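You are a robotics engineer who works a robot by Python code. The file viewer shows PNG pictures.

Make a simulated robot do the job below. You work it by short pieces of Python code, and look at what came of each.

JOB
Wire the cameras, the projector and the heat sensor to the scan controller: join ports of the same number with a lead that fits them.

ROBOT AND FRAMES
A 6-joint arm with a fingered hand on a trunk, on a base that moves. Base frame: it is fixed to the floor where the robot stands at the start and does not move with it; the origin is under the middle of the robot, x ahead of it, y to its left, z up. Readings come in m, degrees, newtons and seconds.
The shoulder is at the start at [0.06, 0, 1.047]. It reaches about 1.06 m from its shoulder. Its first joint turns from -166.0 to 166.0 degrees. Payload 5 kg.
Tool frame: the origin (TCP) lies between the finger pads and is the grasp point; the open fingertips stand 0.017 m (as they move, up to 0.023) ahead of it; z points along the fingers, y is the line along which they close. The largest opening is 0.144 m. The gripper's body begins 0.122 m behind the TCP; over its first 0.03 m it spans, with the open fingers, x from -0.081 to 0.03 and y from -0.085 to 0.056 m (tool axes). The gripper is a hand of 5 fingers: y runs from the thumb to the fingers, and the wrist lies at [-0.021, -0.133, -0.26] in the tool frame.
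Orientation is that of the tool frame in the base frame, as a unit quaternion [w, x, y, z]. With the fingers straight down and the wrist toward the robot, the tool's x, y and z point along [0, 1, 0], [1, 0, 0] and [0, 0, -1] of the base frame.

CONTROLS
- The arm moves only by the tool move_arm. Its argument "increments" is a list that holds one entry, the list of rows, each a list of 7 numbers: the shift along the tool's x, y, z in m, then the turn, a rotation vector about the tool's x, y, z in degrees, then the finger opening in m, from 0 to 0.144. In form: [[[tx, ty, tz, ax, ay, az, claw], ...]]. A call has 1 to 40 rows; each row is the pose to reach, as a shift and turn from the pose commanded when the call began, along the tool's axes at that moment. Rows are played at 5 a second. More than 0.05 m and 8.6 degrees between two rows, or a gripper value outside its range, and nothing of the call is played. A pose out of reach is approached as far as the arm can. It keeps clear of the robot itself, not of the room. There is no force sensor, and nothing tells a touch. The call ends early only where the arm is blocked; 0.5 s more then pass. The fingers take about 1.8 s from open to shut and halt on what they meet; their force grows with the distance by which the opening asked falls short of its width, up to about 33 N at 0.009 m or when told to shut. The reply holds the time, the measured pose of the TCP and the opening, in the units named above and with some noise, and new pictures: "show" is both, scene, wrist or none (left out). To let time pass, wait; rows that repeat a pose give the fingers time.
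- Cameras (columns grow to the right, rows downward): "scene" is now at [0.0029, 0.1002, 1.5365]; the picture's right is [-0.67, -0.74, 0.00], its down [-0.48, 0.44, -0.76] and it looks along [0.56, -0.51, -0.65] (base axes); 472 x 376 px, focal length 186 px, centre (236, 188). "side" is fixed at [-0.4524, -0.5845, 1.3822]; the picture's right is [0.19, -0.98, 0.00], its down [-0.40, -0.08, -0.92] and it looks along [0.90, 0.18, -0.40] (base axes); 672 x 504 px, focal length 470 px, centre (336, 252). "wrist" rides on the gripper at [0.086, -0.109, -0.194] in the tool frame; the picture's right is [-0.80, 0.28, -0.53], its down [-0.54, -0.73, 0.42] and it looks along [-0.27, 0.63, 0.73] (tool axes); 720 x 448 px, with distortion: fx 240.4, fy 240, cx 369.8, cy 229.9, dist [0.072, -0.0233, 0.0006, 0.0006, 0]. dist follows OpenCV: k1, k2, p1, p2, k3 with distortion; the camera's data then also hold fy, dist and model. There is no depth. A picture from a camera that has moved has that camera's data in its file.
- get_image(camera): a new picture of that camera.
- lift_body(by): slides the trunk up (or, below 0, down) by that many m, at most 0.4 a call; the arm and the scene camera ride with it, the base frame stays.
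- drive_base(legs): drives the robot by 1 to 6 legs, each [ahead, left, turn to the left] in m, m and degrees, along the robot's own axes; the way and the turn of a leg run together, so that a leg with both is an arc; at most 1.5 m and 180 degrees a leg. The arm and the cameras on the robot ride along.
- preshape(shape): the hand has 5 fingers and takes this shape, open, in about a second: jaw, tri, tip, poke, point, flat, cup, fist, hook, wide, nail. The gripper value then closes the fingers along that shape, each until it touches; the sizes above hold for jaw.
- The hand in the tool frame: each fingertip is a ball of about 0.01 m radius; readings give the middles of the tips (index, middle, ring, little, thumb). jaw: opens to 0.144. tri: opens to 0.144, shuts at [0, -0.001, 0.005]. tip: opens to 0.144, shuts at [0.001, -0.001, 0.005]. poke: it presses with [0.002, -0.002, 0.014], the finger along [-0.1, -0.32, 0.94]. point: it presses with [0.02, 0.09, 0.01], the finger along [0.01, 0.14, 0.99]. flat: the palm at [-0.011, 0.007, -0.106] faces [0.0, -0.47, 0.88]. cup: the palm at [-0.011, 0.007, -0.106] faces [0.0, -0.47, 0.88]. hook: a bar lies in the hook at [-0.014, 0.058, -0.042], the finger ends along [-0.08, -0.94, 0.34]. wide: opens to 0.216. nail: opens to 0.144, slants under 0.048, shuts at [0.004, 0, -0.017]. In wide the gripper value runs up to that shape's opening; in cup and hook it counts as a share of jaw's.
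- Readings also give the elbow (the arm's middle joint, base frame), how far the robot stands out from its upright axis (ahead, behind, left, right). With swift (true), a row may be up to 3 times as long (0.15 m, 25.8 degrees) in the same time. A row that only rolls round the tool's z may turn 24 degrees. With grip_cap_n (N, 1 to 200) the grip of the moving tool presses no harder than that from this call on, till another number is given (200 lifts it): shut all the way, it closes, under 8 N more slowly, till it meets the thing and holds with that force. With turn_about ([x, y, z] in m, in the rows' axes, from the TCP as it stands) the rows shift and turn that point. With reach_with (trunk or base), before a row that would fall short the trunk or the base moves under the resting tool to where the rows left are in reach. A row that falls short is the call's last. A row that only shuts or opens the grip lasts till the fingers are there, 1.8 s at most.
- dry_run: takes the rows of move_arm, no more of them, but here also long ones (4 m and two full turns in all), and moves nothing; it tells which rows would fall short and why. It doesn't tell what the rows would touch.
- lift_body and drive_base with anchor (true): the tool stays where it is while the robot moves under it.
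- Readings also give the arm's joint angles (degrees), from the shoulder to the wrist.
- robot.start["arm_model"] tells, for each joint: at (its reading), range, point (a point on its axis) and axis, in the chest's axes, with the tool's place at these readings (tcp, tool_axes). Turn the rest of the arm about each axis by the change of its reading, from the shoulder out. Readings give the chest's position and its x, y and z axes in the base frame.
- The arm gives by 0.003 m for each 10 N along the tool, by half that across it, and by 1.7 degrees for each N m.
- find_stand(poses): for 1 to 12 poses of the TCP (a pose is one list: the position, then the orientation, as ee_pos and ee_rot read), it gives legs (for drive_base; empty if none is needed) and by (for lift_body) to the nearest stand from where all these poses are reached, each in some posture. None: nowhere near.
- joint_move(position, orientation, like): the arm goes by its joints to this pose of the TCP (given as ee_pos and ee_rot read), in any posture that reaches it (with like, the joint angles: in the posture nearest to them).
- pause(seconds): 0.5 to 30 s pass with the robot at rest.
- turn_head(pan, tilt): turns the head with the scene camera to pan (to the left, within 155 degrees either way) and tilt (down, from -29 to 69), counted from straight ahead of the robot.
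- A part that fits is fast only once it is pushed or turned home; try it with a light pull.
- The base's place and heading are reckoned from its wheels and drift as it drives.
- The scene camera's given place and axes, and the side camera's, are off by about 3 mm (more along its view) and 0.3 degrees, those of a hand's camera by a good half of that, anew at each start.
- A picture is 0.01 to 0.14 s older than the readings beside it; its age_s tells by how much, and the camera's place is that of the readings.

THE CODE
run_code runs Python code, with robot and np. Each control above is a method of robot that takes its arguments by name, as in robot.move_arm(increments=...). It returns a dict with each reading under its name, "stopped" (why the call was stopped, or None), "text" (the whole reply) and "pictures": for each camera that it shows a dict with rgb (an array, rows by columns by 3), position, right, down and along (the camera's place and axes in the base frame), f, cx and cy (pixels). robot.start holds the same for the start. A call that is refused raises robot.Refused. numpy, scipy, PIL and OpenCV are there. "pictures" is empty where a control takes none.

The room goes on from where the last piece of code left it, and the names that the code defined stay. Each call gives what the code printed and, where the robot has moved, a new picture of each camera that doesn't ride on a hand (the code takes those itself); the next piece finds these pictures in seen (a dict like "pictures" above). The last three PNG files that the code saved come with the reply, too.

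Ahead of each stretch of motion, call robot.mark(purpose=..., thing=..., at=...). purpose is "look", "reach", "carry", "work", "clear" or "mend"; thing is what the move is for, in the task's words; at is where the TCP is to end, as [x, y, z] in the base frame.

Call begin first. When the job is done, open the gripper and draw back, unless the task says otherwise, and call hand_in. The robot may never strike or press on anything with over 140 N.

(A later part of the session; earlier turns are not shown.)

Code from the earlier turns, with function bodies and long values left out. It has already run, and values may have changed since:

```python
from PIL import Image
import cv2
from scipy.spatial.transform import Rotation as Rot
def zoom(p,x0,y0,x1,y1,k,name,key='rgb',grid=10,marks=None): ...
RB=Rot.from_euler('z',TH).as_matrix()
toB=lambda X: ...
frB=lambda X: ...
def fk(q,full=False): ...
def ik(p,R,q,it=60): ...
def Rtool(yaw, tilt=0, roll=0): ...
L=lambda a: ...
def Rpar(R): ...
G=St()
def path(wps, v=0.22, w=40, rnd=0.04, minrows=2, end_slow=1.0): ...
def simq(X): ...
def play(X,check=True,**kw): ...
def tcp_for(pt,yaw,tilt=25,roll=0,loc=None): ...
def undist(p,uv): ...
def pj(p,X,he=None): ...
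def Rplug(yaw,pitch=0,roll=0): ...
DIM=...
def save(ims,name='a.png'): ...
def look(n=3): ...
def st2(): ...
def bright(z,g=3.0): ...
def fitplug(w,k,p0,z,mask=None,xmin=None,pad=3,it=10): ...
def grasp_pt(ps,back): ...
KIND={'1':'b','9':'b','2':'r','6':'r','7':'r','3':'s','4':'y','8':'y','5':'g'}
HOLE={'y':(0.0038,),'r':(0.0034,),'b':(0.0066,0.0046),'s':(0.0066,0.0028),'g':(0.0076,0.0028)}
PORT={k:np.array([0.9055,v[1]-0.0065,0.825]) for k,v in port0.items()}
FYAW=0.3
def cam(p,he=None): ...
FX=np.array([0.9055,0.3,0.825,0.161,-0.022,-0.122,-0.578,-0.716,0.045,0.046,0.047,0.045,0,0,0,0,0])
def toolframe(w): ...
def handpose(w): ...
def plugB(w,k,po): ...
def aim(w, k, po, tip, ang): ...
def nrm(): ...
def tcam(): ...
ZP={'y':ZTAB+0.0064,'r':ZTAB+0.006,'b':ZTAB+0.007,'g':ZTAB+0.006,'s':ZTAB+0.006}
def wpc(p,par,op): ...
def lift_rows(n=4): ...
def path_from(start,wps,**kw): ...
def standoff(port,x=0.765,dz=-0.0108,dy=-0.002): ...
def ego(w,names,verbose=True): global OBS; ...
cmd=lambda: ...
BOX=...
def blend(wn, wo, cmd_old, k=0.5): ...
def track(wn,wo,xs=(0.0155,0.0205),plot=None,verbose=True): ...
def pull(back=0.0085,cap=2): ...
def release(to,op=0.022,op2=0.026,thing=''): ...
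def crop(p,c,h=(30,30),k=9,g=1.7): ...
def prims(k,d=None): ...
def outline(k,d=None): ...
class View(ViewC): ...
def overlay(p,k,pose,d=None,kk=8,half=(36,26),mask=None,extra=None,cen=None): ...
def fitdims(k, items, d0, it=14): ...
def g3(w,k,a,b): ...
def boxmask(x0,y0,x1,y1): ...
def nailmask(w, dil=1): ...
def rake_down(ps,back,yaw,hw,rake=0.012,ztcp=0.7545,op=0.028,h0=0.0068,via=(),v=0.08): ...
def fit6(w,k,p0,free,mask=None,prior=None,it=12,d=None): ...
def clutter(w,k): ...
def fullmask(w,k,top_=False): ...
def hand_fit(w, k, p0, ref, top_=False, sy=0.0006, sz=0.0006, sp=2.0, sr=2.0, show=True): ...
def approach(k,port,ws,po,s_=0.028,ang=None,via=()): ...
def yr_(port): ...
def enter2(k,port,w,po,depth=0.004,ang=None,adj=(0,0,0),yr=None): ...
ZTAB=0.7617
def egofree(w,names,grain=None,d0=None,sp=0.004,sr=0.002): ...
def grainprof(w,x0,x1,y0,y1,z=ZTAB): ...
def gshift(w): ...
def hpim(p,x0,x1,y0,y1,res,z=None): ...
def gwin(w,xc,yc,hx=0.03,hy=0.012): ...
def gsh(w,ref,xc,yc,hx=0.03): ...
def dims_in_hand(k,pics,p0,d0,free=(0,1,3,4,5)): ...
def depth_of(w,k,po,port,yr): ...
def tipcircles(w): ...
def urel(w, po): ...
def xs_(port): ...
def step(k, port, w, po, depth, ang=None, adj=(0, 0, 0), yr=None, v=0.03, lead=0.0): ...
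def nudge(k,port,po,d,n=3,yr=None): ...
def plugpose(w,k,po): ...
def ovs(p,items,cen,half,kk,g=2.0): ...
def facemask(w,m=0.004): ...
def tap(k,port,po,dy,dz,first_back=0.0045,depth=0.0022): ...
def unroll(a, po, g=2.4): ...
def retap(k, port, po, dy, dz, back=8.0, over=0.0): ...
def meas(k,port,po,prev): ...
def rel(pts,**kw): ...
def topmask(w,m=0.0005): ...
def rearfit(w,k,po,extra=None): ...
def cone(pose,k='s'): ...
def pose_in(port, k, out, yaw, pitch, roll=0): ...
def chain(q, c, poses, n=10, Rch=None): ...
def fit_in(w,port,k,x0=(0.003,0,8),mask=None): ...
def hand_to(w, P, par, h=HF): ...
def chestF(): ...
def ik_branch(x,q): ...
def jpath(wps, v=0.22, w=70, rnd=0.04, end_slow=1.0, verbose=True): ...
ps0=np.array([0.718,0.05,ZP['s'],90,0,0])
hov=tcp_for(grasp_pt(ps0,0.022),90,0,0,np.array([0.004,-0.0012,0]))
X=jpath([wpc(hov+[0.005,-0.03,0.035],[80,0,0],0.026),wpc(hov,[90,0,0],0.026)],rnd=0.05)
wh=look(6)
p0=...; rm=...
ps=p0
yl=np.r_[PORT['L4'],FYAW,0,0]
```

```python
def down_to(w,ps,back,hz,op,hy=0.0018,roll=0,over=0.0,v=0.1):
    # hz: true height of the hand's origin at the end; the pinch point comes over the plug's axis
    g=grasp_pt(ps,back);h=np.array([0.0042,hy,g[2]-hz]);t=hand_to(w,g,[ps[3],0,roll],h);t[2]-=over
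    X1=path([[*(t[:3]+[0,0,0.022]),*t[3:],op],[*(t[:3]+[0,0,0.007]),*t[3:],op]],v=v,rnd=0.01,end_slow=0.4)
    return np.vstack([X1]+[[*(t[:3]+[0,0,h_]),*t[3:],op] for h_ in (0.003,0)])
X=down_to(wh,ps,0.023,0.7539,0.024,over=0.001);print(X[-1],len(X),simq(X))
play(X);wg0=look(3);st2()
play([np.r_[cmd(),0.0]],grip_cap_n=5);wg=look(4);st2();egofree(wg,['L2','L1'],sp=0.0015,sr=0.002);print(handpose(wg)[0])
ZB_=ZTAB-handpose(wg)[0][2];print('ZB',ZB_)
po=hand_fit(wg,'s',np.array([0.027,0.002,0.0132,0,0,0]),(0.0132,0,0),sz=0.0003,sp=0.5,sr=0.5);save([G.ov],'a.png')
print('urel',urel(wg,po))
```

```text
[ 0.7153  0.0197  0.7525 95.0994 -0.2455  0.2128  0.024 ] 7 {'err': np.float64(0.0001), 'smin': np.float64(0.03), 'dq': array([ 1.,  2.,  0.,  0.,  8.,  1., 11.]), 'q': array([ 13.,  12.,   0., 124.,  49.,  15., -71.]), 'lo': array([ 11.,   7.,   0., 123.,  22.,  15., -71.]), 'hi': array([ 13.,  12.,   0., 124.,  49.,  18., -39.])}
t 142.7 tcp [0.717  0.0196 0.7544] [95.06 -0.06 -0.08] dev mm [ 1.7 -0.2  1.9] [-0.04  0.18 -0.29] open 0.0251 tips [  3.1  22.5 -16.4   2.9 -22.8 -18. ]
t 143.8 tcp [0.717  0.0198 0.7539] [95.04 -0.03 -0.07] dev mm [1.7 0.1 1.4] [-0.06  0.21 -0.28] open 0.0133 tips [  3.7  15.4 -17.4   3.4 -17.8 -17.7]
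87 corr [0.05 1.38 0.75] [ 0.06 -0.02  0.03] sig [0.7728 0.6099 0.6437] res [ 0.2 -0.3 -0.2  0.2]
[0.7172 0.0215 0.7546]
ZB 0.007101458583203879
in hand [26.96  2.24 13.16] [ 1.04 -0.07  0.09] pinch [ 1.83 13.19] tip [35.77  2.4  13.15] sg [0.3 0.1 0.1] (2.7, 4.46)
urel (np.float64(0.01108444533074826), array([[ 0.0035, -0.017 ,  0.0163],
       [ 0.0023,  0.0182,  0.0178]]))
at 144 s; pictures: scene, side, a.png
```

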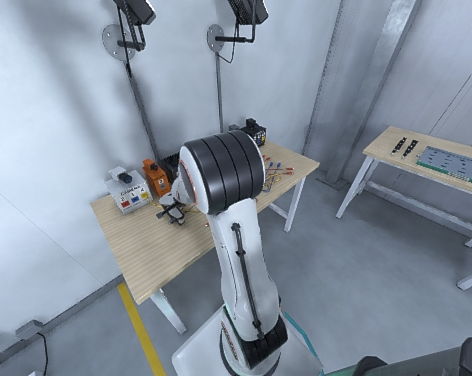

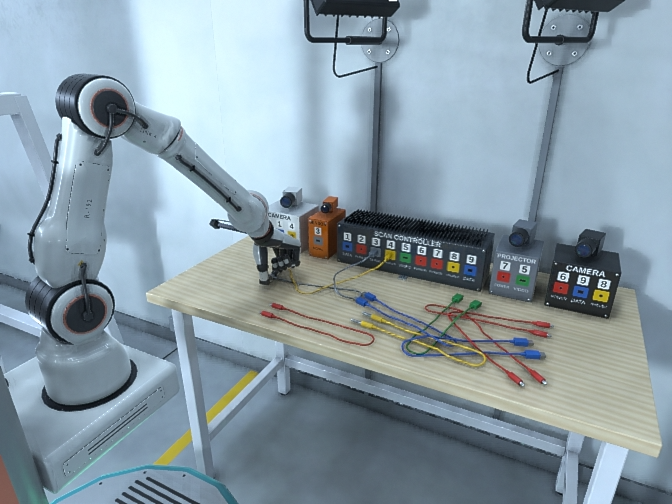

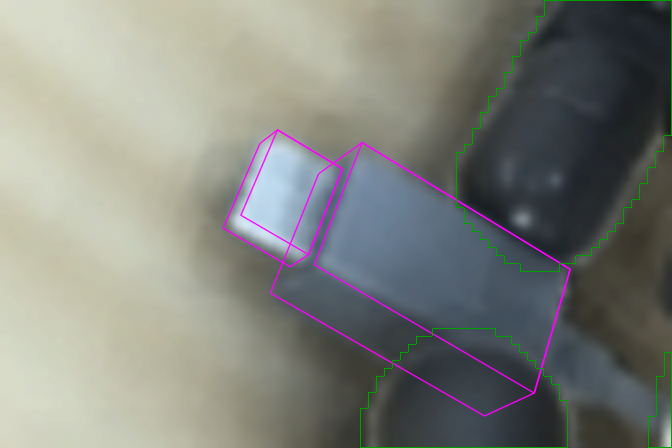

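```python
po1=np.array([0.0205,0.0023,0.0132,0.1125,0.0865,0.5142])
import io,contextlib
def quiet(f,*a,**k):
    with contextlib.redirect_stdout(io.StringIO()): return f(*a,**k)
for i in (36,37,38,39,40,43,45,58):
    p_=quiet(hand_fit,G.pics[i],'s',po1,(0.0132,0,0),top_=(i>=40),sz=0.0003,sp=0.5,sr=0.5);print(i,(p_[:3]*1000).round(2),p_[3:].round(1),round(urel(G.pics[i],p_)[0]*1000,2))
so=np.array(standoff('S3',dz=-0.0128,dy=-0.002))
robot.mark(purpose='carry',thing='grey lead, plug for sensor port 3',at=L(frB([0.88,so[1],so[2]])))
X0=np.array(lift_rows(3));c0=cmd()
sv=(G.cp,G.cpar,G.copen);G.cp=X0[-1,:3].copy()
X1=jpath([[*(G.cp+[0.008,-0.008,0.03]),*(G.cpar+[-12,0,0]),0],so],v=0.16,w=60,rnd=0.03)
G.cp,G.cpar,G.copen=sv
X=np.vstack([X0,X1]);print(X.round(3))
```

```text
36 [22.8   3.47 13.15] [4. 0. 0.] 10.59
37 [22.64  3.89 13.13] [ 5.7 -0.1 -0. ] 11.41
38 [22.87  3.19 13.16] [ 4.8 -0.   0. ] 10.78
39 [22.21  3.83 13.14] [ 6.4 -0.1  0. ] 10.87
40 [22.78  3.63 13.05] [4.9 0.1 0. ] 10.47
43 [21.85  1.16 12.99] [-3.8 -0.   0.1] 10.67
45 [21.71  1.42 13.07] [-3.1  0.   0. ] 10.58
58 [20.6   2.31 13.14] [0.2 0.  0. ] 10.29
rows 22 max turn 7.3 tilt -3.0 5.0 roll -0.0 16.0 {'err': np.float64(0.0001), 'smin': np.float64(0.035), 'dq': array([ 2.,  3.,  0.,  2., 13.,  5., 13.]), 'q': array([ -3.,  28.,   0.,  93., -63.,  80.,  88.]), 'lo': array([ -3.,   8.,   0.,  93., -63.,  16., -72.]), 'hi': array([ 13.,  28.,   0., 124.,  50.,  80.,  88.])}
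[[ 0.715  0.02   0.761 95.099 -0.245  0.213  0.   ]
 [ 0.715  0.02   0.769 95.099 -0.245  0.213  0.   ]
 [ 0.715  0.02   0.777 95.099 -0.245  0.213  0.   ]
 [ 0.716  0.019  0.778 94.716 -0.222  0.285  0.   ]
 [ 0.716  0.019  0.781 93.544 -0.153  0.488  0.   ]
 [ 0.718  0.017  0.785 91.644 -0.103  0.72   0.   ]
 [ 0.719  0.016  0.791 89.594 -0.111  0.831  0.   ]
 [ 0.721  0.014  0.795 87.178  0.323  1.167  0.   ]
 [ 0.723  0.012  0.799 84.102  1.424  2.149  0.   ]
 [ 0.725  0.01   0.801 80.454  2.779  3.741  0.   ]
 [ 0.728  0.008  0.803 76.382  3.958  5.696  0.   ]
 [ 0.73   0.005  0.805 71.889  4.778  7.86   0.   ]
 [ 0.733  0.003  0.806 66.954  5.124 10.061  0.   ]
 [ 0.736  0.     0.807 61.556  4.942 12.115  0.   ]
 [ 0.739 -0.002  0.807 55.688  4.239 13.832  0.   ]
 [ 0.742 -0.005  0.808 49.378  3.087 15.036  0.   ]
 [ 0.745 -0.008  0.808 42.713  1.625 15.556  0.   ]
 [ 0.747 -0.011  0.808 35.841  0.06  15.258  0.   ]
 [ 0.75  -0.013  0.809 28.941 -1.354 14.069  0.   ]
 [ 0.753 -0.016  0.809 22.144 -2.371 12.028  0.   ]
 [ 0.756 -0.019  0.809 15.537 -2.774  9.23   0.   ]
 [ 0.759 -0.022  0.809  9.152 -2.391  5.812  0.   ]
 [ 0.762 -0.024  0.809  4.026 -1.389  2.639  0.   ]
 [ 0.763 -0.025  0.809  1.002 -0.464  0.631  0.   ]
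 [ 0.764 -0.026  0.81   0.    -0.1   -0.05   0.   ]]
at 144 s; pictures: none, as the robot has not moved
```

```python
play(X,grip_cap_n=14);ws=look(6);st2()
save([bright(zoom(ws,0,0,720,448,2,None,grid=20),1.2)],'b.png')
po=hand_fit(ws,'s',po,(0.0130,0,0),sz=0.0003,sp=1.5,sr=1.0);save([G.ov],'a.png');print('urel',urel(ws,po)[0])
```

```text
t 149.3 tcp [ 0.7652 -0.0261  0.8096] [ 0.09 -0.1  -0.14] dev mm [ 1.3 -0.5  0.1] [ 0.09 -0.   -0.09] open 0.0114 tips [  3.1  15.1 -15.7   3.2 -16.4 -18.7]
in hand [26.83  2.65 12.5 ] [ 1.99 -0.98  0.02] pinch [ 1.86 12.89] tip [35.63  2.96 12.35] sg [0.3 0.4 0.4] (3.89, 5.25)
urel 0.010074241748572466
at 149 s; pictures: scene, side, b.png, a.png
```

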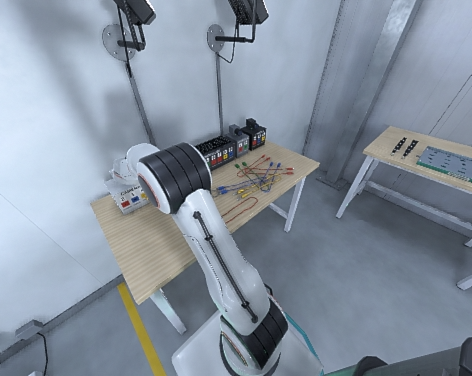

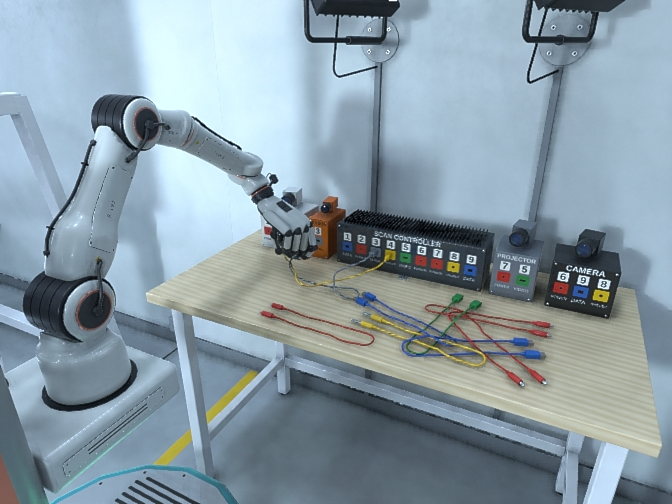

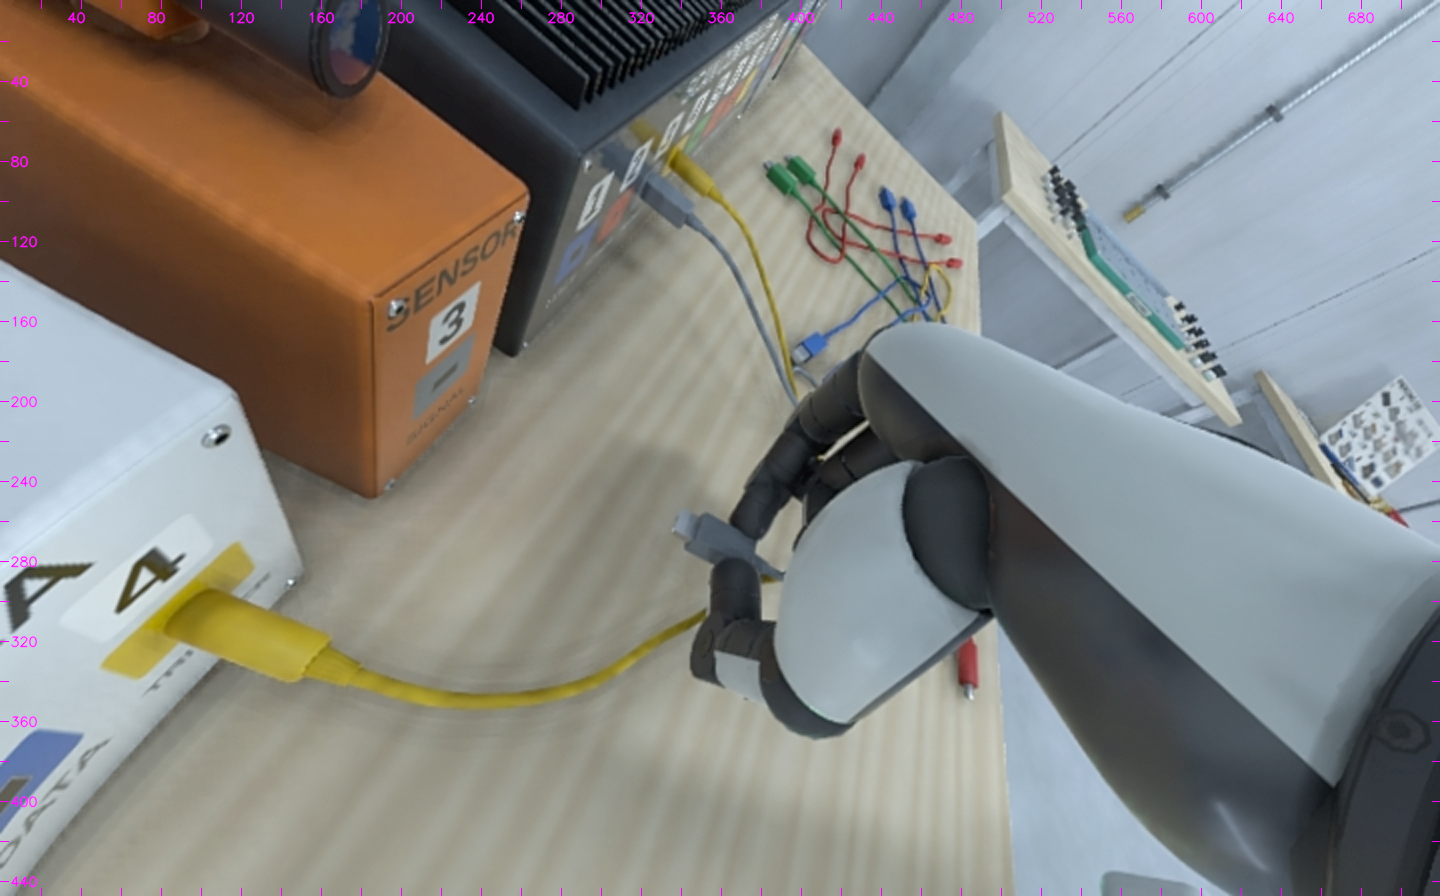

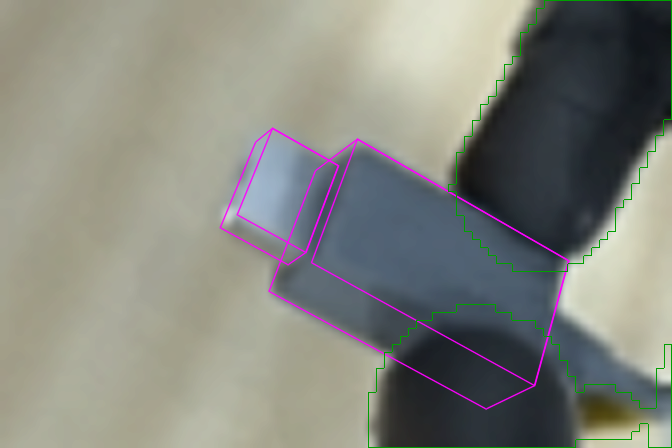

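```python
po=hand_fit(ws,'s',po,(0.0130,0,0),sz=0.0003,sp=0.6,sr=0.6)
ego(ws,['S3','C1','C2'])
print(PORT['S3'],(handpose(ws)[0]-G.cp)*1000,BOX)
def plate_ov(p,k,kk=12,half=(22,22)):
    R=Rplug(FYAW);P=PORT[k];h=HOLE[KIND[k[1]]];h=h*2 if len(h)==1 else h
    ex=[np.array([[0,a*s0,b*s1] for a,b in((-1,-1),(-1,1),(1,1),(1,-1),(-1,-1))])@R.T+P for s0,s1 in ((0.0159,0.0138),h[:2])]
    c=pj(p,P);x0,y0=int(c[0]-half[0]),int(c[1]-half[1]);z=np.ascontiguousarray(bright(zoom(p,x0,y0,x0+2*half[0],y0+2*half[1],kk,None,grid=0),1.6))
    for e in ex: cv2.polylines(z,[((pj(p,e)-[x0,y0]+.5)*kk*16).astype(np.int32)],True,(0,255,255),1,cv2.LINE_AA,4)
    return z
save([plate_ov(ws,k) for k in ('S3','C1','C2')],'a.png')
```

```text
in hand [26.91  2.85 12.79] [ 2.52 -0.26  0.  ] pinch [ 1.84 12.89] tip [35.71  3.23 12.75] sg [0.2 0.2 0.2] (3.92, 5.15)
resid [('S3', [0.0, 0.01], 0.09), ('C1', [-0.03, -0.06], 0.12), ('C2', [0.09, 0.25], 0.28)]
corr mm [-0.21  0.48 -0.3 ] [ 0.011  0.004 -0.004] face [0.9062 0.3663 0.8214] [45.04 45.92 47.63 44.87]
[ 0.9064 -0.0235  0.8214] [ 1.0213  0.0666 -0.1957] [(0.189, 0.043, 0.8915), (0.011, -0.056, 0.8915), (-0.087, -0.526, 0.8915), (-0.105, -0.508, 0.9065), (-0.551, -0.656, 0.8915), (-0.688, -0.836, 0.8915), (0.278, -0.905, 0.7633)]
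at 149 s; pictures: a.png
```

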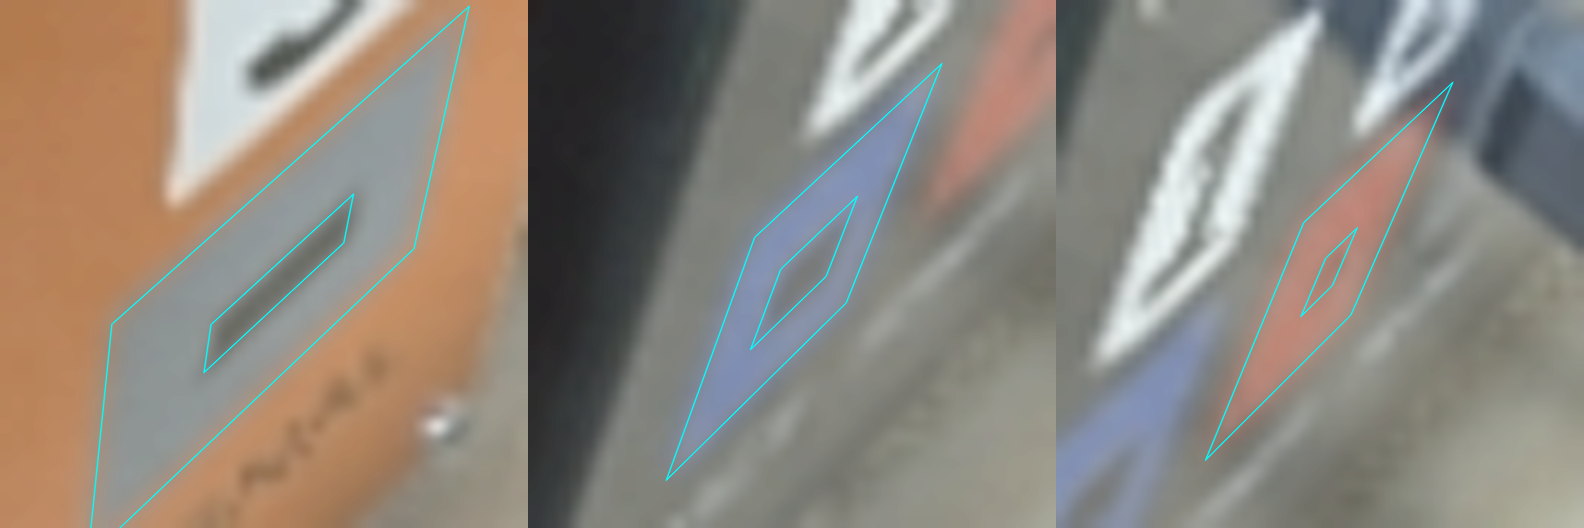

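```python
def goto(k,port,w,po,depth,ang=None,adj=(0,0,0),v=0.09,dx=0.0,xs=None):
    c_old=cmd();tgt=aim(w,k,po,PORT[port]+(depth-dx)*nrm()+adj,[FYAW,0,0] if ang is None else ang)
    print('move',((tgt-cmd())[:3]*1000).round(1),(tgt-cmd())[3:].round(2))
    play(path([[*tgt,G.copen]],v=v,w=20));wn=look(5);st2();blend(wn,w,c_old);track(wn,ws,xs=xs_(port) if xs is None else xs)
    return wn
def report(w,k,port,p_,yr=None):
    t,a=plugB(w,k,p_);d=depth_of(w,k,p_,port,yr_(port) if yr is None else yr)
    print('>> tip-port mm',((t-PORT[port])*1000).round(2),'ang',a.round(2),'edge depth',d);return (t-PORT[port])*1000
po[3]=2.0;po[1]=0.00275
w=goto('s','S3',ws,po,-0.022)
po2=hand_fit(w,'s',po,(0.0130,0,0),top_=True,sz=0.0003,sp=0.6,sr=0.6);save([G.ov],'a.png');print('urel',urel(w,po2)[0])
report(w,'s','S3',po,(0.05,0.09));report(w,'s','S3',po2,(0.05,0.09))
save([bright(zoom(w,0,0,720,448,2,None,grid=20),1.2)],'b.png')
```

```text
move [83.8 -0.1 -0.9] [-1.72  0.37  0.14]
t 151.3 tcp [ 0.8496 -0.025   0.809 ] [-1.24  0.2   0.05] dev mm [1.9 0.8 0.4] [ 0.48 -0.07 -0.03] open 0.0114 tips [  3.1  15.1 -15.7   3.2 -16.4 -18.7]
cmd-vs-read mm [-0.4  -1.15 -0.54] [-0.05 -0.06 -0.39]
track n 20 dy,dz mm [-0.93  0.15] roll 0.004 last [-0.01  0.   -0.12] tip sig mm [0.24 0.2 ] rms deg 0.058 angles [20. 67.]
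in hand [26.55  2.58 12.87] [ 1.93 -0.1   0.06] pinch [ 1.82 12.91] tip [35.35  2.87 12.86] sg [0.3 0.2 0.2] (3.8, 5.08)
urel 0.010184810321017396
>> tip-port mm [-21.64  -0.32   0.24] ang [ 0.56 -0.03  0.03] edge depth (-20.71, 0.93)
>> tip-port mm [-22.01  -0.5    0.35] ang [0.49 0.13 0.09] edge depth (-21.08, 0.93)
at 151 s; pictures: scene, side, a.png, b.png
```

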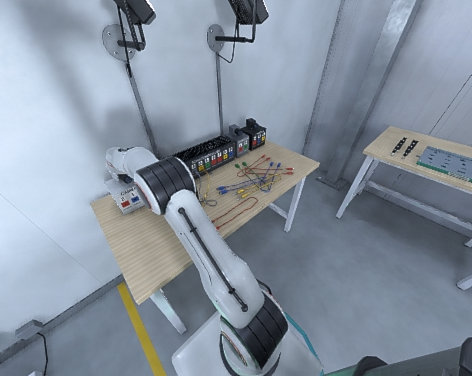

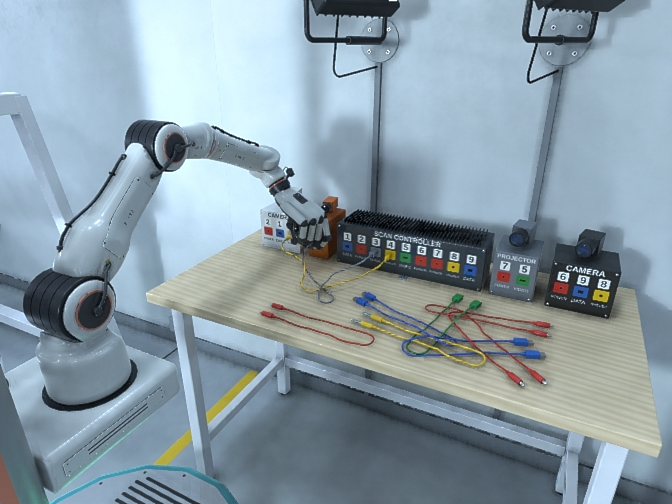

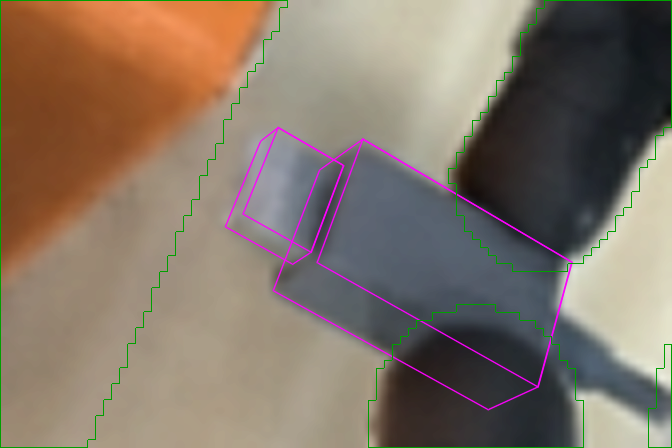

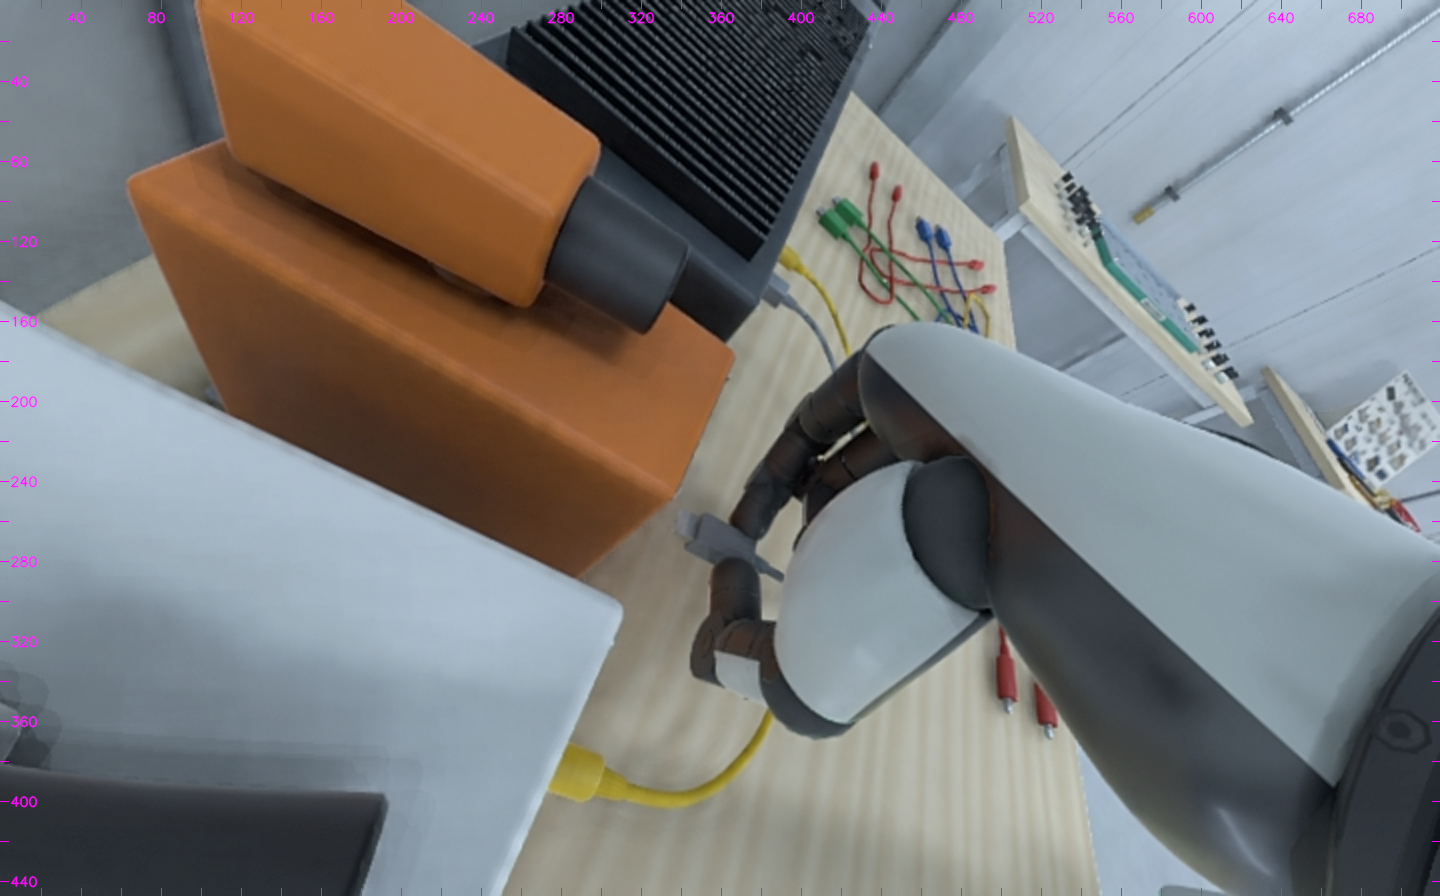

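```python
pm=(po+po2)/2
def feed(k,port,w,po,depth,ang=None,adj=(0,0,0),dx=0.0,lead=0.010,v=0.03,xs=None):
    c_old=cmd();tgt=aim(w,k,po,PORT[port]+(depth-dx)*nrm()+adj,[FYAW,0,0] if ang is None else ang)
    print('move',((tgt-cmd())[:3]*1000).round(1),(tgt-cmd())[3:].round(2));m=tgt.copy();m[:3]-=lead*nrm()
    play(path([[*m,G.copen],[*tgt,G.copen]],v=v,w=15,rnd=0.002));wn=look(4);st2();blend(wn,w,c_old);track(wn,ws,xs=xs_(port) if xs is None else xs)
    return wn
robot.mark(purpose='work',thing='grey lead into sensor port 3',at=L(frB(G.cp+[0.031,0,0])))
w2=feed('s','S3',w,pm,0.004,dx=0.0005)
pf=rearfit(w2,'s',pm);print((pf-pm)[[0,1,3]]*[1000,1000,1]);report(w2,'s','S3',pf,(0.05,0.09))
save([overlay(toolframe(w2),'s',pm,kk=12,half=(30,25),cen=(372,277),extra=cone(pm))],'a.png')
```

```text
move [25.3  0.5 -0.3] [-0.16 -0.05 -0.06]
t 152.9 tcp [ 0.873  -0.0269  0.8079] [-1.78  0.21  0.23] dev mm [ 0.  -1.6 -0.4] [ 0.1 -0.   0.2] open 0.0107 tips [  3.1  15.1 -15.7   1.2 -16.8 -19.5]
cmd-vs-read mm [ 1.16  2.54 -0.02] [-0.25  0.04  0.18]
track n 16 dy,dz mm [-0.67 -0.48] roll 0.019 last [ 0.   -0.   -0.01] tip sig mm [0.27 0.22] rms deg 0.026 angles [20. 67.]
    [-1.24  2.2   5.5 ] 97.4    [-1.11  1.95  4.98] 100.4    [-1.11  1.89  5.19] 100.6
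[-1.2401  2.1996  5.4954]
>> tip-port mm [ 1.33  1.15 -0.88] ang [5.67 0.05 0.12] edge depth (1.72, 0.39)
at 153 s; pictures: scene, side, a.png
```

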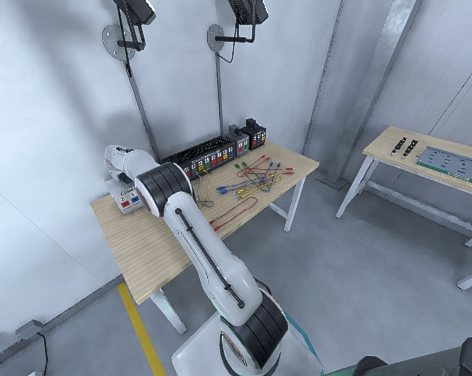

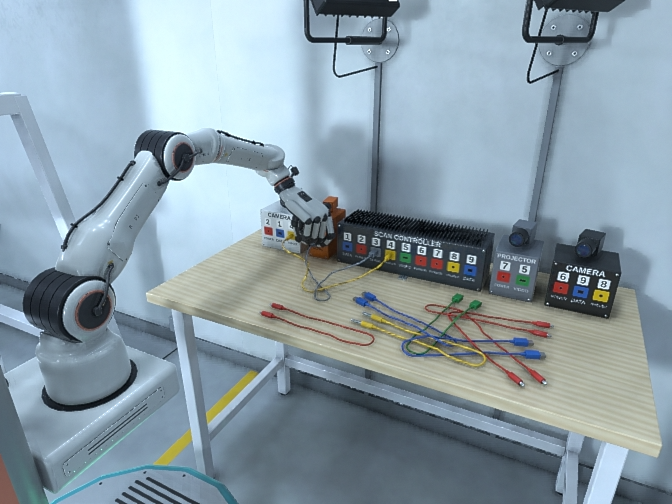

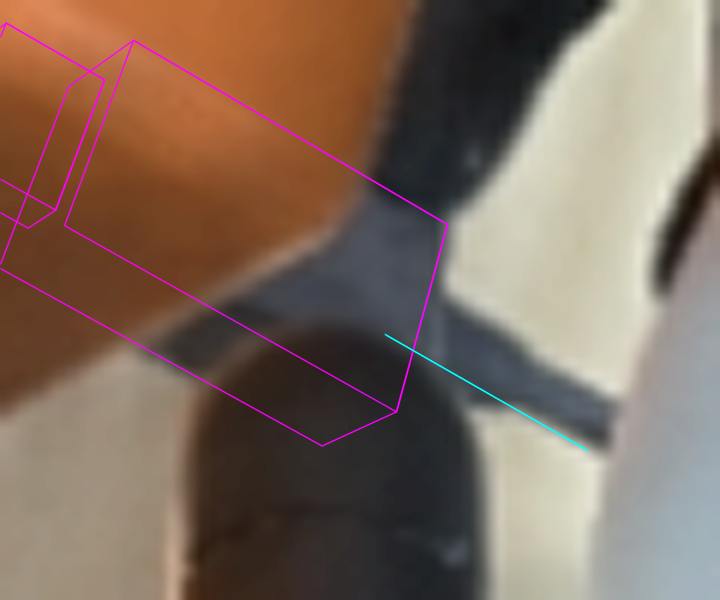

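```python
def relp(pts,**kw):
    c0=cmd();Rf=Rplug(FYAW);return play([np.r_[c0[:3]+Rf@np.array(p_[:3],float)/1000,c0[3:]+np.array(p_[3:6] if len(p_)>3 else [0,0,0]),G.copen] for p_ in pts],**kw)
def seat(k,port,prev,po,yr=None,xs=None,show=True):
    wn=look(4);st2();wn['corr']=prev['corr'].copy();track(wn,ws,xs=xs_(port) if xs is None else xs,verbose=False)
    pf=quiet(rearfit,wn,k,po);print('plug change',((pf-po)[[0,1,3]]*[1000,1000,1]).round(2),'hand',((handpose(wn)[0]-PORT[port])*1000).round(2));report(wn,k,port,pf,yr)
    fl=np.r_[PORT[port],FYAW,0,0]
    if show: save([overlay(toolframe(wn),k,pf,kk=12,half=(30,25),cen=(372,277),extra=cone(pf,k)),overlay(wn,k,fl,kk=12,half=(30,25),cen=(372,277),extra=cone(fl,k))],'a.png')
    return wn,pf
relp([(0.8,1.2,0.3,-1.5,0,0),(2.2,2.4,0.6,-3,0,0),(4.0,2.8,0.7,-4,0,0)],grip_cap_n=16)
w3_,pf=seat('s','S3',w2,pf,(0.05,0.09))
```

```text
t 153.8 tcp [ 0.8761 -0.0234  0.8077] [-5.8   0.34  0.43] dev mm [-0.8 -1.  -1.4] [0.08 0.12 0.41] open 0.0099 tips [  3.1  15.1 -15.7  -0.2 -15.7 -18.8]
plug change [-2.09  6.09 17.3 ] hand [-29.93  -0.03 -14.63]
>> tip-port mm [ 2.71 11.29 -1.55] ang [18.95  0.28  0.23] edge depth (3.18, 0.47)
at 154 s; pictures: scene, side, a.png
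```

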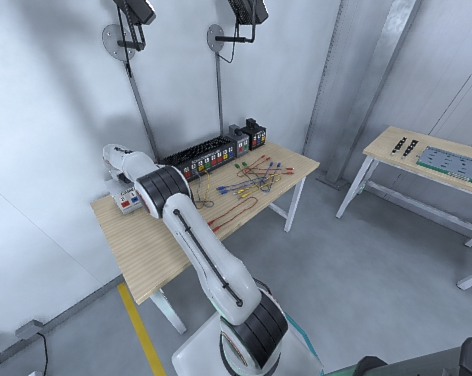

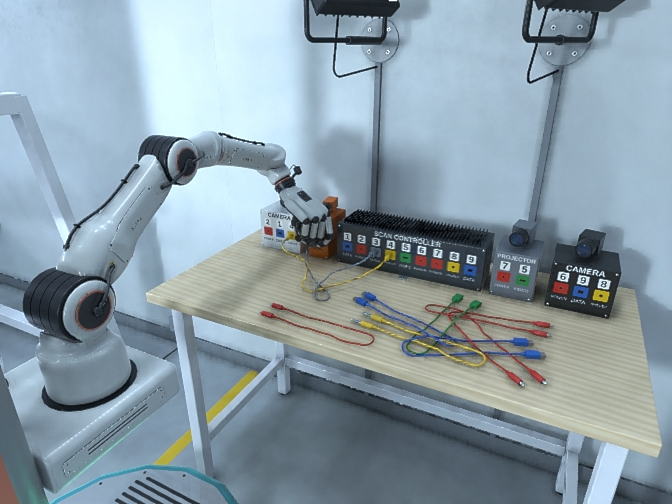

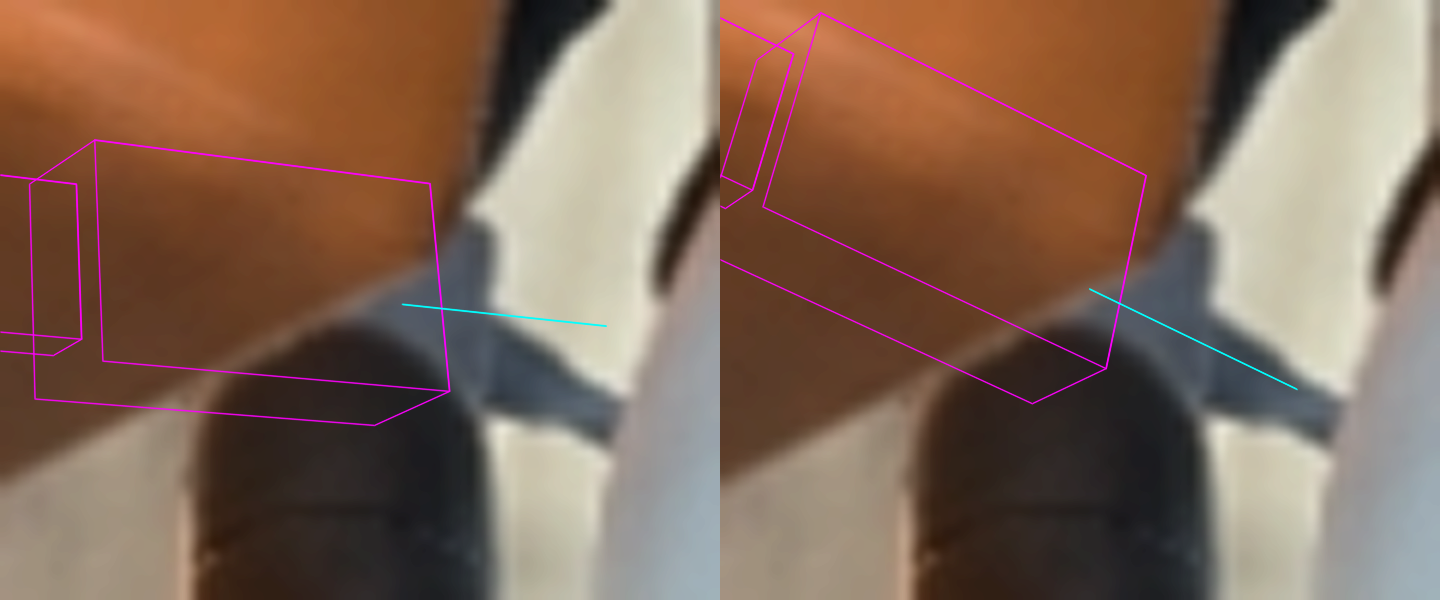

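```python
for p_ in (ws,w,w2,w3_): print((handpose(p_)[0]*1000).round(2))
for l in G.log[-4:]: print((l[1]*1000).round(2),l[2].round(2))
robot.mark(purpose='mend',thing='grey lead, sensor port 3',at=L(frB(G.cp+[-0.028,0,0])))
c_old=cmd();play(path([[*(G.cp+[-0.029,-0.0045,0.0003]),G.cpar[0]-2,*G.cpar[1:],0]],v=0.06),grip_cap_n=14)
w4=look(6);st2();blend(w4,w3_,c_old);track(w4,ws,xs=xs_('S3'))
best=None
for y0 in (2,8,14):
    p0=np.array([0.023,0.0018+0.019*np.radians(y0),0.0129,y0,0,0]);p_=hand_fit(w4,'s',p0,(0.0130,0,0),top_=True,sz=0.0003,sp=1.5,sr=1.0);Image.fromarray(G.ov).save('o%d.png'%y0)
print('urel',urel(w4,p_)[0])
```

```text
[764.92 -25.61 809.31]
[849.04 -25.99 808.72]
[873.39 -27.28 807.54]
[876.48 -23.54 806.74]
[763.9  -25.68 809.51] [ 0.   -0.1  -0.05]
[847.66 -25.76 808.65] [-1.72  0.27  0.09]
[872.97 -25.25 808.39] [-1.88  0.22  0.02]
[876.96 -22.42 809.09] [-5.88  0.22  0.02]
t 155.5 tcp [ 0.8498 -0.0275  0.808 ] [-7.6   0.4   0.26] dev mm [ 1.8 -0.5 -1.4] [0.28 0.18 0.23] open 0.0108 tips [  3.1  15.1 -15.7   4.6 -16.9 -18.5]
cmd-vs-read mm [-1.79 -1.34 -0.86] [ 0.12  0.05 -0.2 ]
track n 20 dy,dz mm [0.81 1.21] roll -0.032 last [-0.01 -0.    0.04] tip sig mm [0.27 0.22] rms deg 0.074 angles [20. 67.]
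in hand [24.14  1.24 12.92] [-0.82 -0.17 -0.01] pinch [ 1.53 12.99] tip [32.95  1.11 12.9 ] sg [0.4 0.4 0.3] (2.46, 5.32)
in hand [24.09  1.42 12.98] [-0.51 -0.05 -0.  ] pinch [ 1.59 13.  ] tip [32.9   1.34 12.97] sg [0.3 0.4 0.3] (2.48, 5.46)
in hand [24.06  1.91 12.93] [ 0.36 -0.15  0.01] pinch [ 1.78 12.99] tip [32.87  1.97 12.91] sg [0.3 0.4 0.3] (2.51, 4.31)
urel 0.009629518301425805
at 155 s; pictures: scene, side, o2.png, o8.png, o14.png
```

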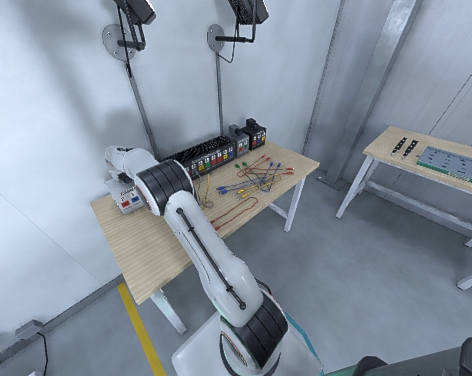

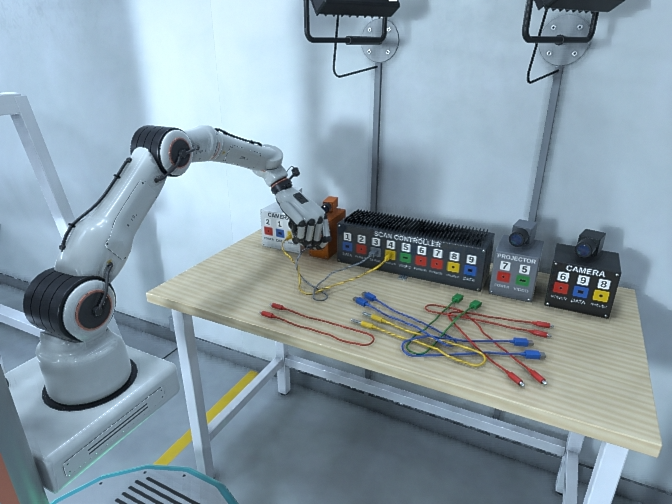

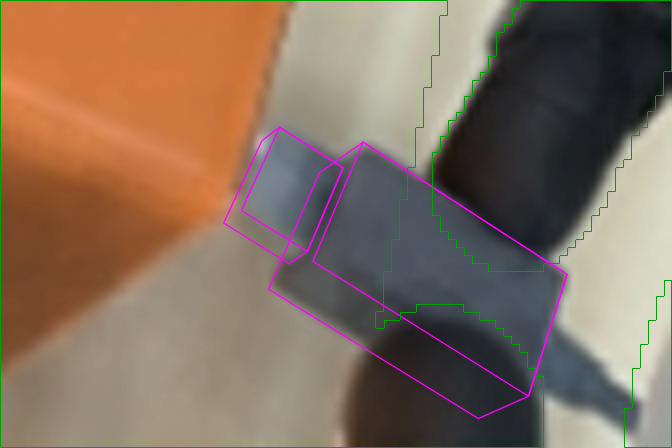

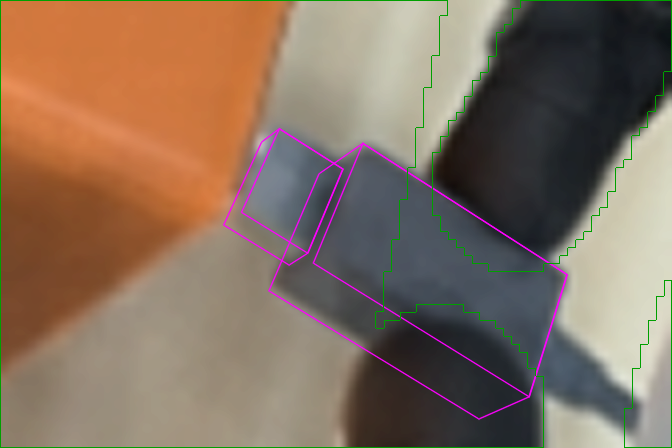

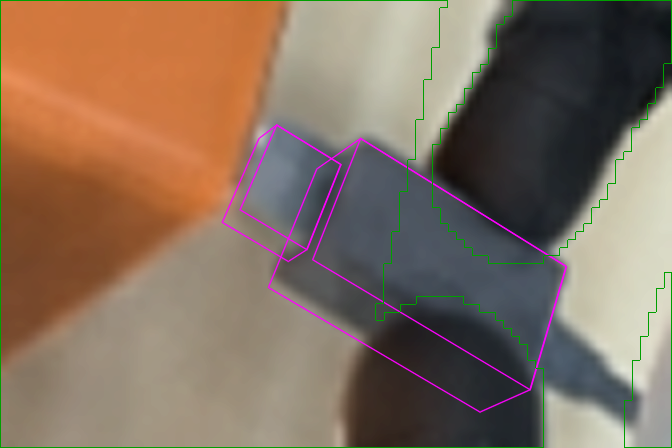

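```python
def boxmask(w,m=0.0008):
    # pixels where a device stands between the camera and the level of the ports
    U,V=np.meshgrid(np.arange(720),np.arange(448));c,Rc=cam(w);D=undist(w,np.stack([U,V],-1))@Rc.T;Rf=Rplug(FYAW)
    o=(c-[FX[0],0,0])@Rf;D=D@Rf;M=np.zeros(U.shape,bool);D=np.where(np.abs(D)<1e-9,1e-9,D)
    for yl,yr,zt in BOX[:-1]:
        if zt>0.9: continue
        lo=np.array([-m,yr-m,PORT['C4'][2]-0.006]);hi=np.array([0.2,yl+m,zt]);t0=(lo-o)/D;t1=(hi-o)/D
        M|=np.minimum(t0,t1).max(-1)<np.maximum(t0,t1).min(-1)
    return M
def topmask(w,m=0.0008): return boxmask(w,m)
def rollscan(w,k,p0,z0,top_=True,rolls=(-6,-3,0,3,6,9)):
    q=toolframe(w);mk=fullmask(w,k,top_);out=[];v=View(q,k,p0,mk,pad=3)
    for r_ in rolls:
        p=np.array(p0,float);p[5]=r_;p[4]=0;p[2]=z0;p,sg,rm=fit6(q,k,p,[0,1,3],mk,it=10)
        v.wl[:]=1;v.wt[:]=1;c=np.sum(np.log1p((v.res(k,p)/3)**2));out.append((r_,round(c,1),(p[:2]*1000).round(2).tolist(),round(p[3],1)))
    return out
for nm,p_,p0,tp in (('wg',wg,pm,False),('ws',ws,pm,False),('w',w,pm,True),('w4',w4,np.array([0.0241,0.0013,0.0129,-0.6,0,0]),True),('58',G.pics[58],po1,True)):
    print(nm);[print('   ',o) for o in rollscan(p_,'s',p0,0.0129,tp)]
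save([bright(zoom(p_,330,248,390,292,9,None,grid=0),g_) for p_,g_ in ((wg,1.6),(ws,2.0),(w4,2.0))],'a.png')
```

```text
wg
    (-6, np.float64(1214.5), [26.98, 2.63], np.float64(2.6))
    (-3, np.float64(1201.3), [27.01, 2.56], np.float64(2.6))
    (0, np.float64(1172.9), [26.88, 2.54], np.float64(2.2))
    (3, np.float64(1150.6), [26.87, 2.53], np.float64(1.9))
    (6, np.float64(1141.6), [26.92, 2.43], np.float64(1.3))
    (9, np.float64(1172.3), [26.85, 2.47], np.float64(1.3))
ws
    (-6, np.float64(1499.3), [27.08, 3.02], np.float64(2.8))
    (-3, np.float64(1515.1), [27.03, 2.99], np.float64(2.8))
    (0, np.float64(1518.9), [26.99, 2.97], np.float64(2.8))
    (3, np.float64(1520.4), [26.99, 2.92], np.float64(2.6))
    (6, np.float64(1518.3), [26.89, 2.83], np.float64(2.3))
    (9, np.float64(1512.7), [26.84, 2.75], np.float64(2.0))
w
    (-6, np.float64(1557.2), [26.66, 2.66], np.float64(2.1))
    (-3, np.float64(1545.6), [26.55, 2.63], np.float64(2.1))
    (0, np.float64(1530.2), [26.53, 2.59], np.float64(2.0))
    (3, np.float64(1515.5), [26.54, 2.58], np.float64(2.1))
    (6, np.float64(1497.4), [26.52, 2.52], np.float64(1.7))
    (9, np.float64(1487.3), [26.46, 2.51], np.float64(1.6))
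w4
    (-6, np.float64(1709.8), [23.68, 0.48], np.float64(-1.9))
    (-3, np.float64(1692.7), [23.65, 0.45], np.float64(-2.0))
    (0, np.float64(1676.3), [23.6, 0.42], np.float64(-2.1))
    (3, np.float64(1662.5), [23.53, 0.4], np.float64(-2.1))
    (6, np.float64(1636.9), [23.37, 0.25], np.float64(-2.4))
    (9, np.float64(1617.6), [23.28, 0.16], np.float64(-2.6))
58
    (-6, np.float64(1470.3), [20.56, 2.36], np.float64(0.4))
    (-3, np.float64(1425.8), [20.5, 2.29], np.float64(0.2))
    (0, np.float64(1407.3), [20.49, 2.26], np.float64(0.2))
    (3, np.float64(1394.4), [20.47, 2.25], np.float64(0.1))
    (6, np.float64(1382.5), [20.45, 2.23], np.float64(0.1))
    (9, np.float64(1388.3), [20.42, 2.19], np.float64(-0.0))
at 155 s; pictures: a.png
```

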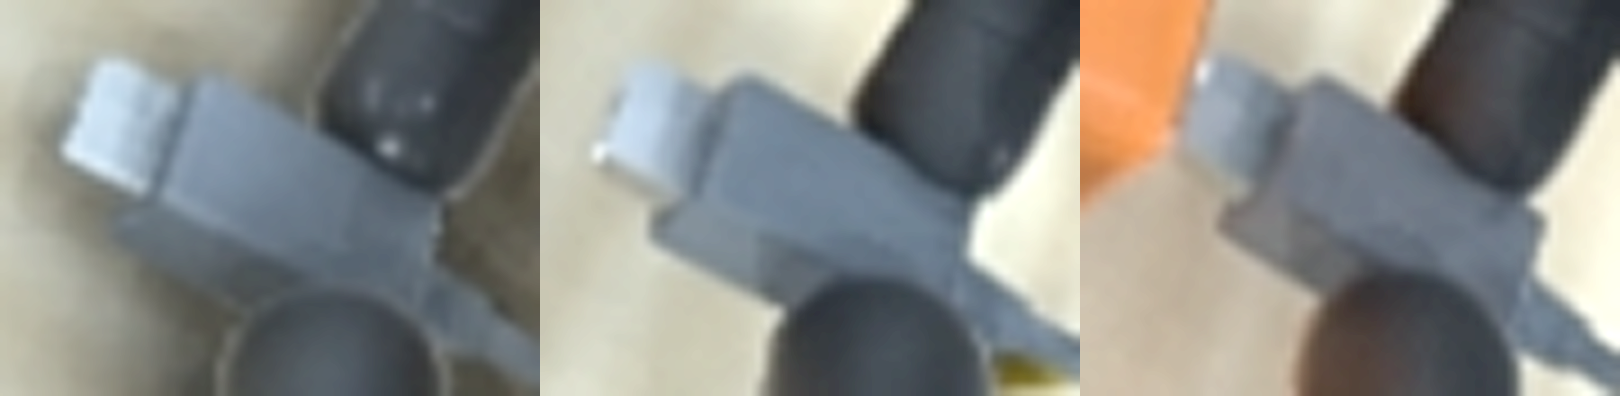

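```python
def xprof(w,k,p,xr=(-0.008,-0.002)):
    # colour across the plug, by the ray's lateral position at the height of the plug's axis
    q=toolframe(w);R=Rplug(p[3],p[4],0);ys=np.arange(-0.017,0.01701,0.0001)
    P=np.stack([np.stack([0*ys+x_,ys,0*ys],1) for x_ in np.linspace(*xr,13)],1)@R.T+p[:3];uv=pj(q,P).astype(np.float32)
    im=cv2.remap(w['rgb'].astype(np.float32),uv[...,0],uv[...,1],cv2.INTER_CUBIC).mean(1)
    return ys,im,R.T@(cam(q)[0]-p[:3])
def edges_model(k,c,roll):
    d=DIM[k];r=np.radians(roll);E=np.array([[-d[4],d[5]],[d[4],d[5]],[d[4],-d[5]]])@np.array([[np.cos(r),np.sin(r)],[-np.sin(r),np.cos(r)]])
    return c[1]+(E[:,0]-c[1])*c[2]/(c[2]-E[:,1])
def plotp(items,name='a.png',H=260):
    rows=[]
    for nm,w_,k,p in items:
        ys,im,c=xprof(w_,k,p);Z=np.full((H,len(ys)*4,3),255,np.uint8);Y=im@[.299,.587,.114];ch=(im[:,0]-im[:,2])/Y
        for r_,col in ((0,(0,160,0)),(6,(255,0,255))):
            for e in edges_model(k,c,r_): x=int((e-ys[0])/0.0001*4);cv2.line(Z,(x,0),(x,H),col,1)
        for v,col in ((np.log(Y),(0,0,0)),(ch,(255,0,0))):
            v=(v-v.min())/(v.max()-v.min());cv2.polylines(Z,[np.stack([np.arange(len(ys))*4,H-10-v*(H-20)],1).astype(np.int32)],False,col,1,cv2.LINE_AA)
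        cv2.putText(Z,nm,(5,20),0,0.6,(0,0,255),1);rows.append(Z)
    Image.fromarray(np.vstack(rows)).save(name)
A=lambda x,y,yaw:np.array([x/1000,y/1000,0.0129,yaw,0,0])
plotp([('wg',wg,'s',A(26.88,2.54,2.0)),('ws',ws,'s',A(27,2.97,2.8)),('w',w,'s',A(26.53,2.59,2.0)),('w4',w4,'s',A(23.6,0.42,-2.1)),('58',G.pics[58],'s',A(20.5,2.26,0.2))],H=220)
```

```text
at 155 s; pictures: a.png
```

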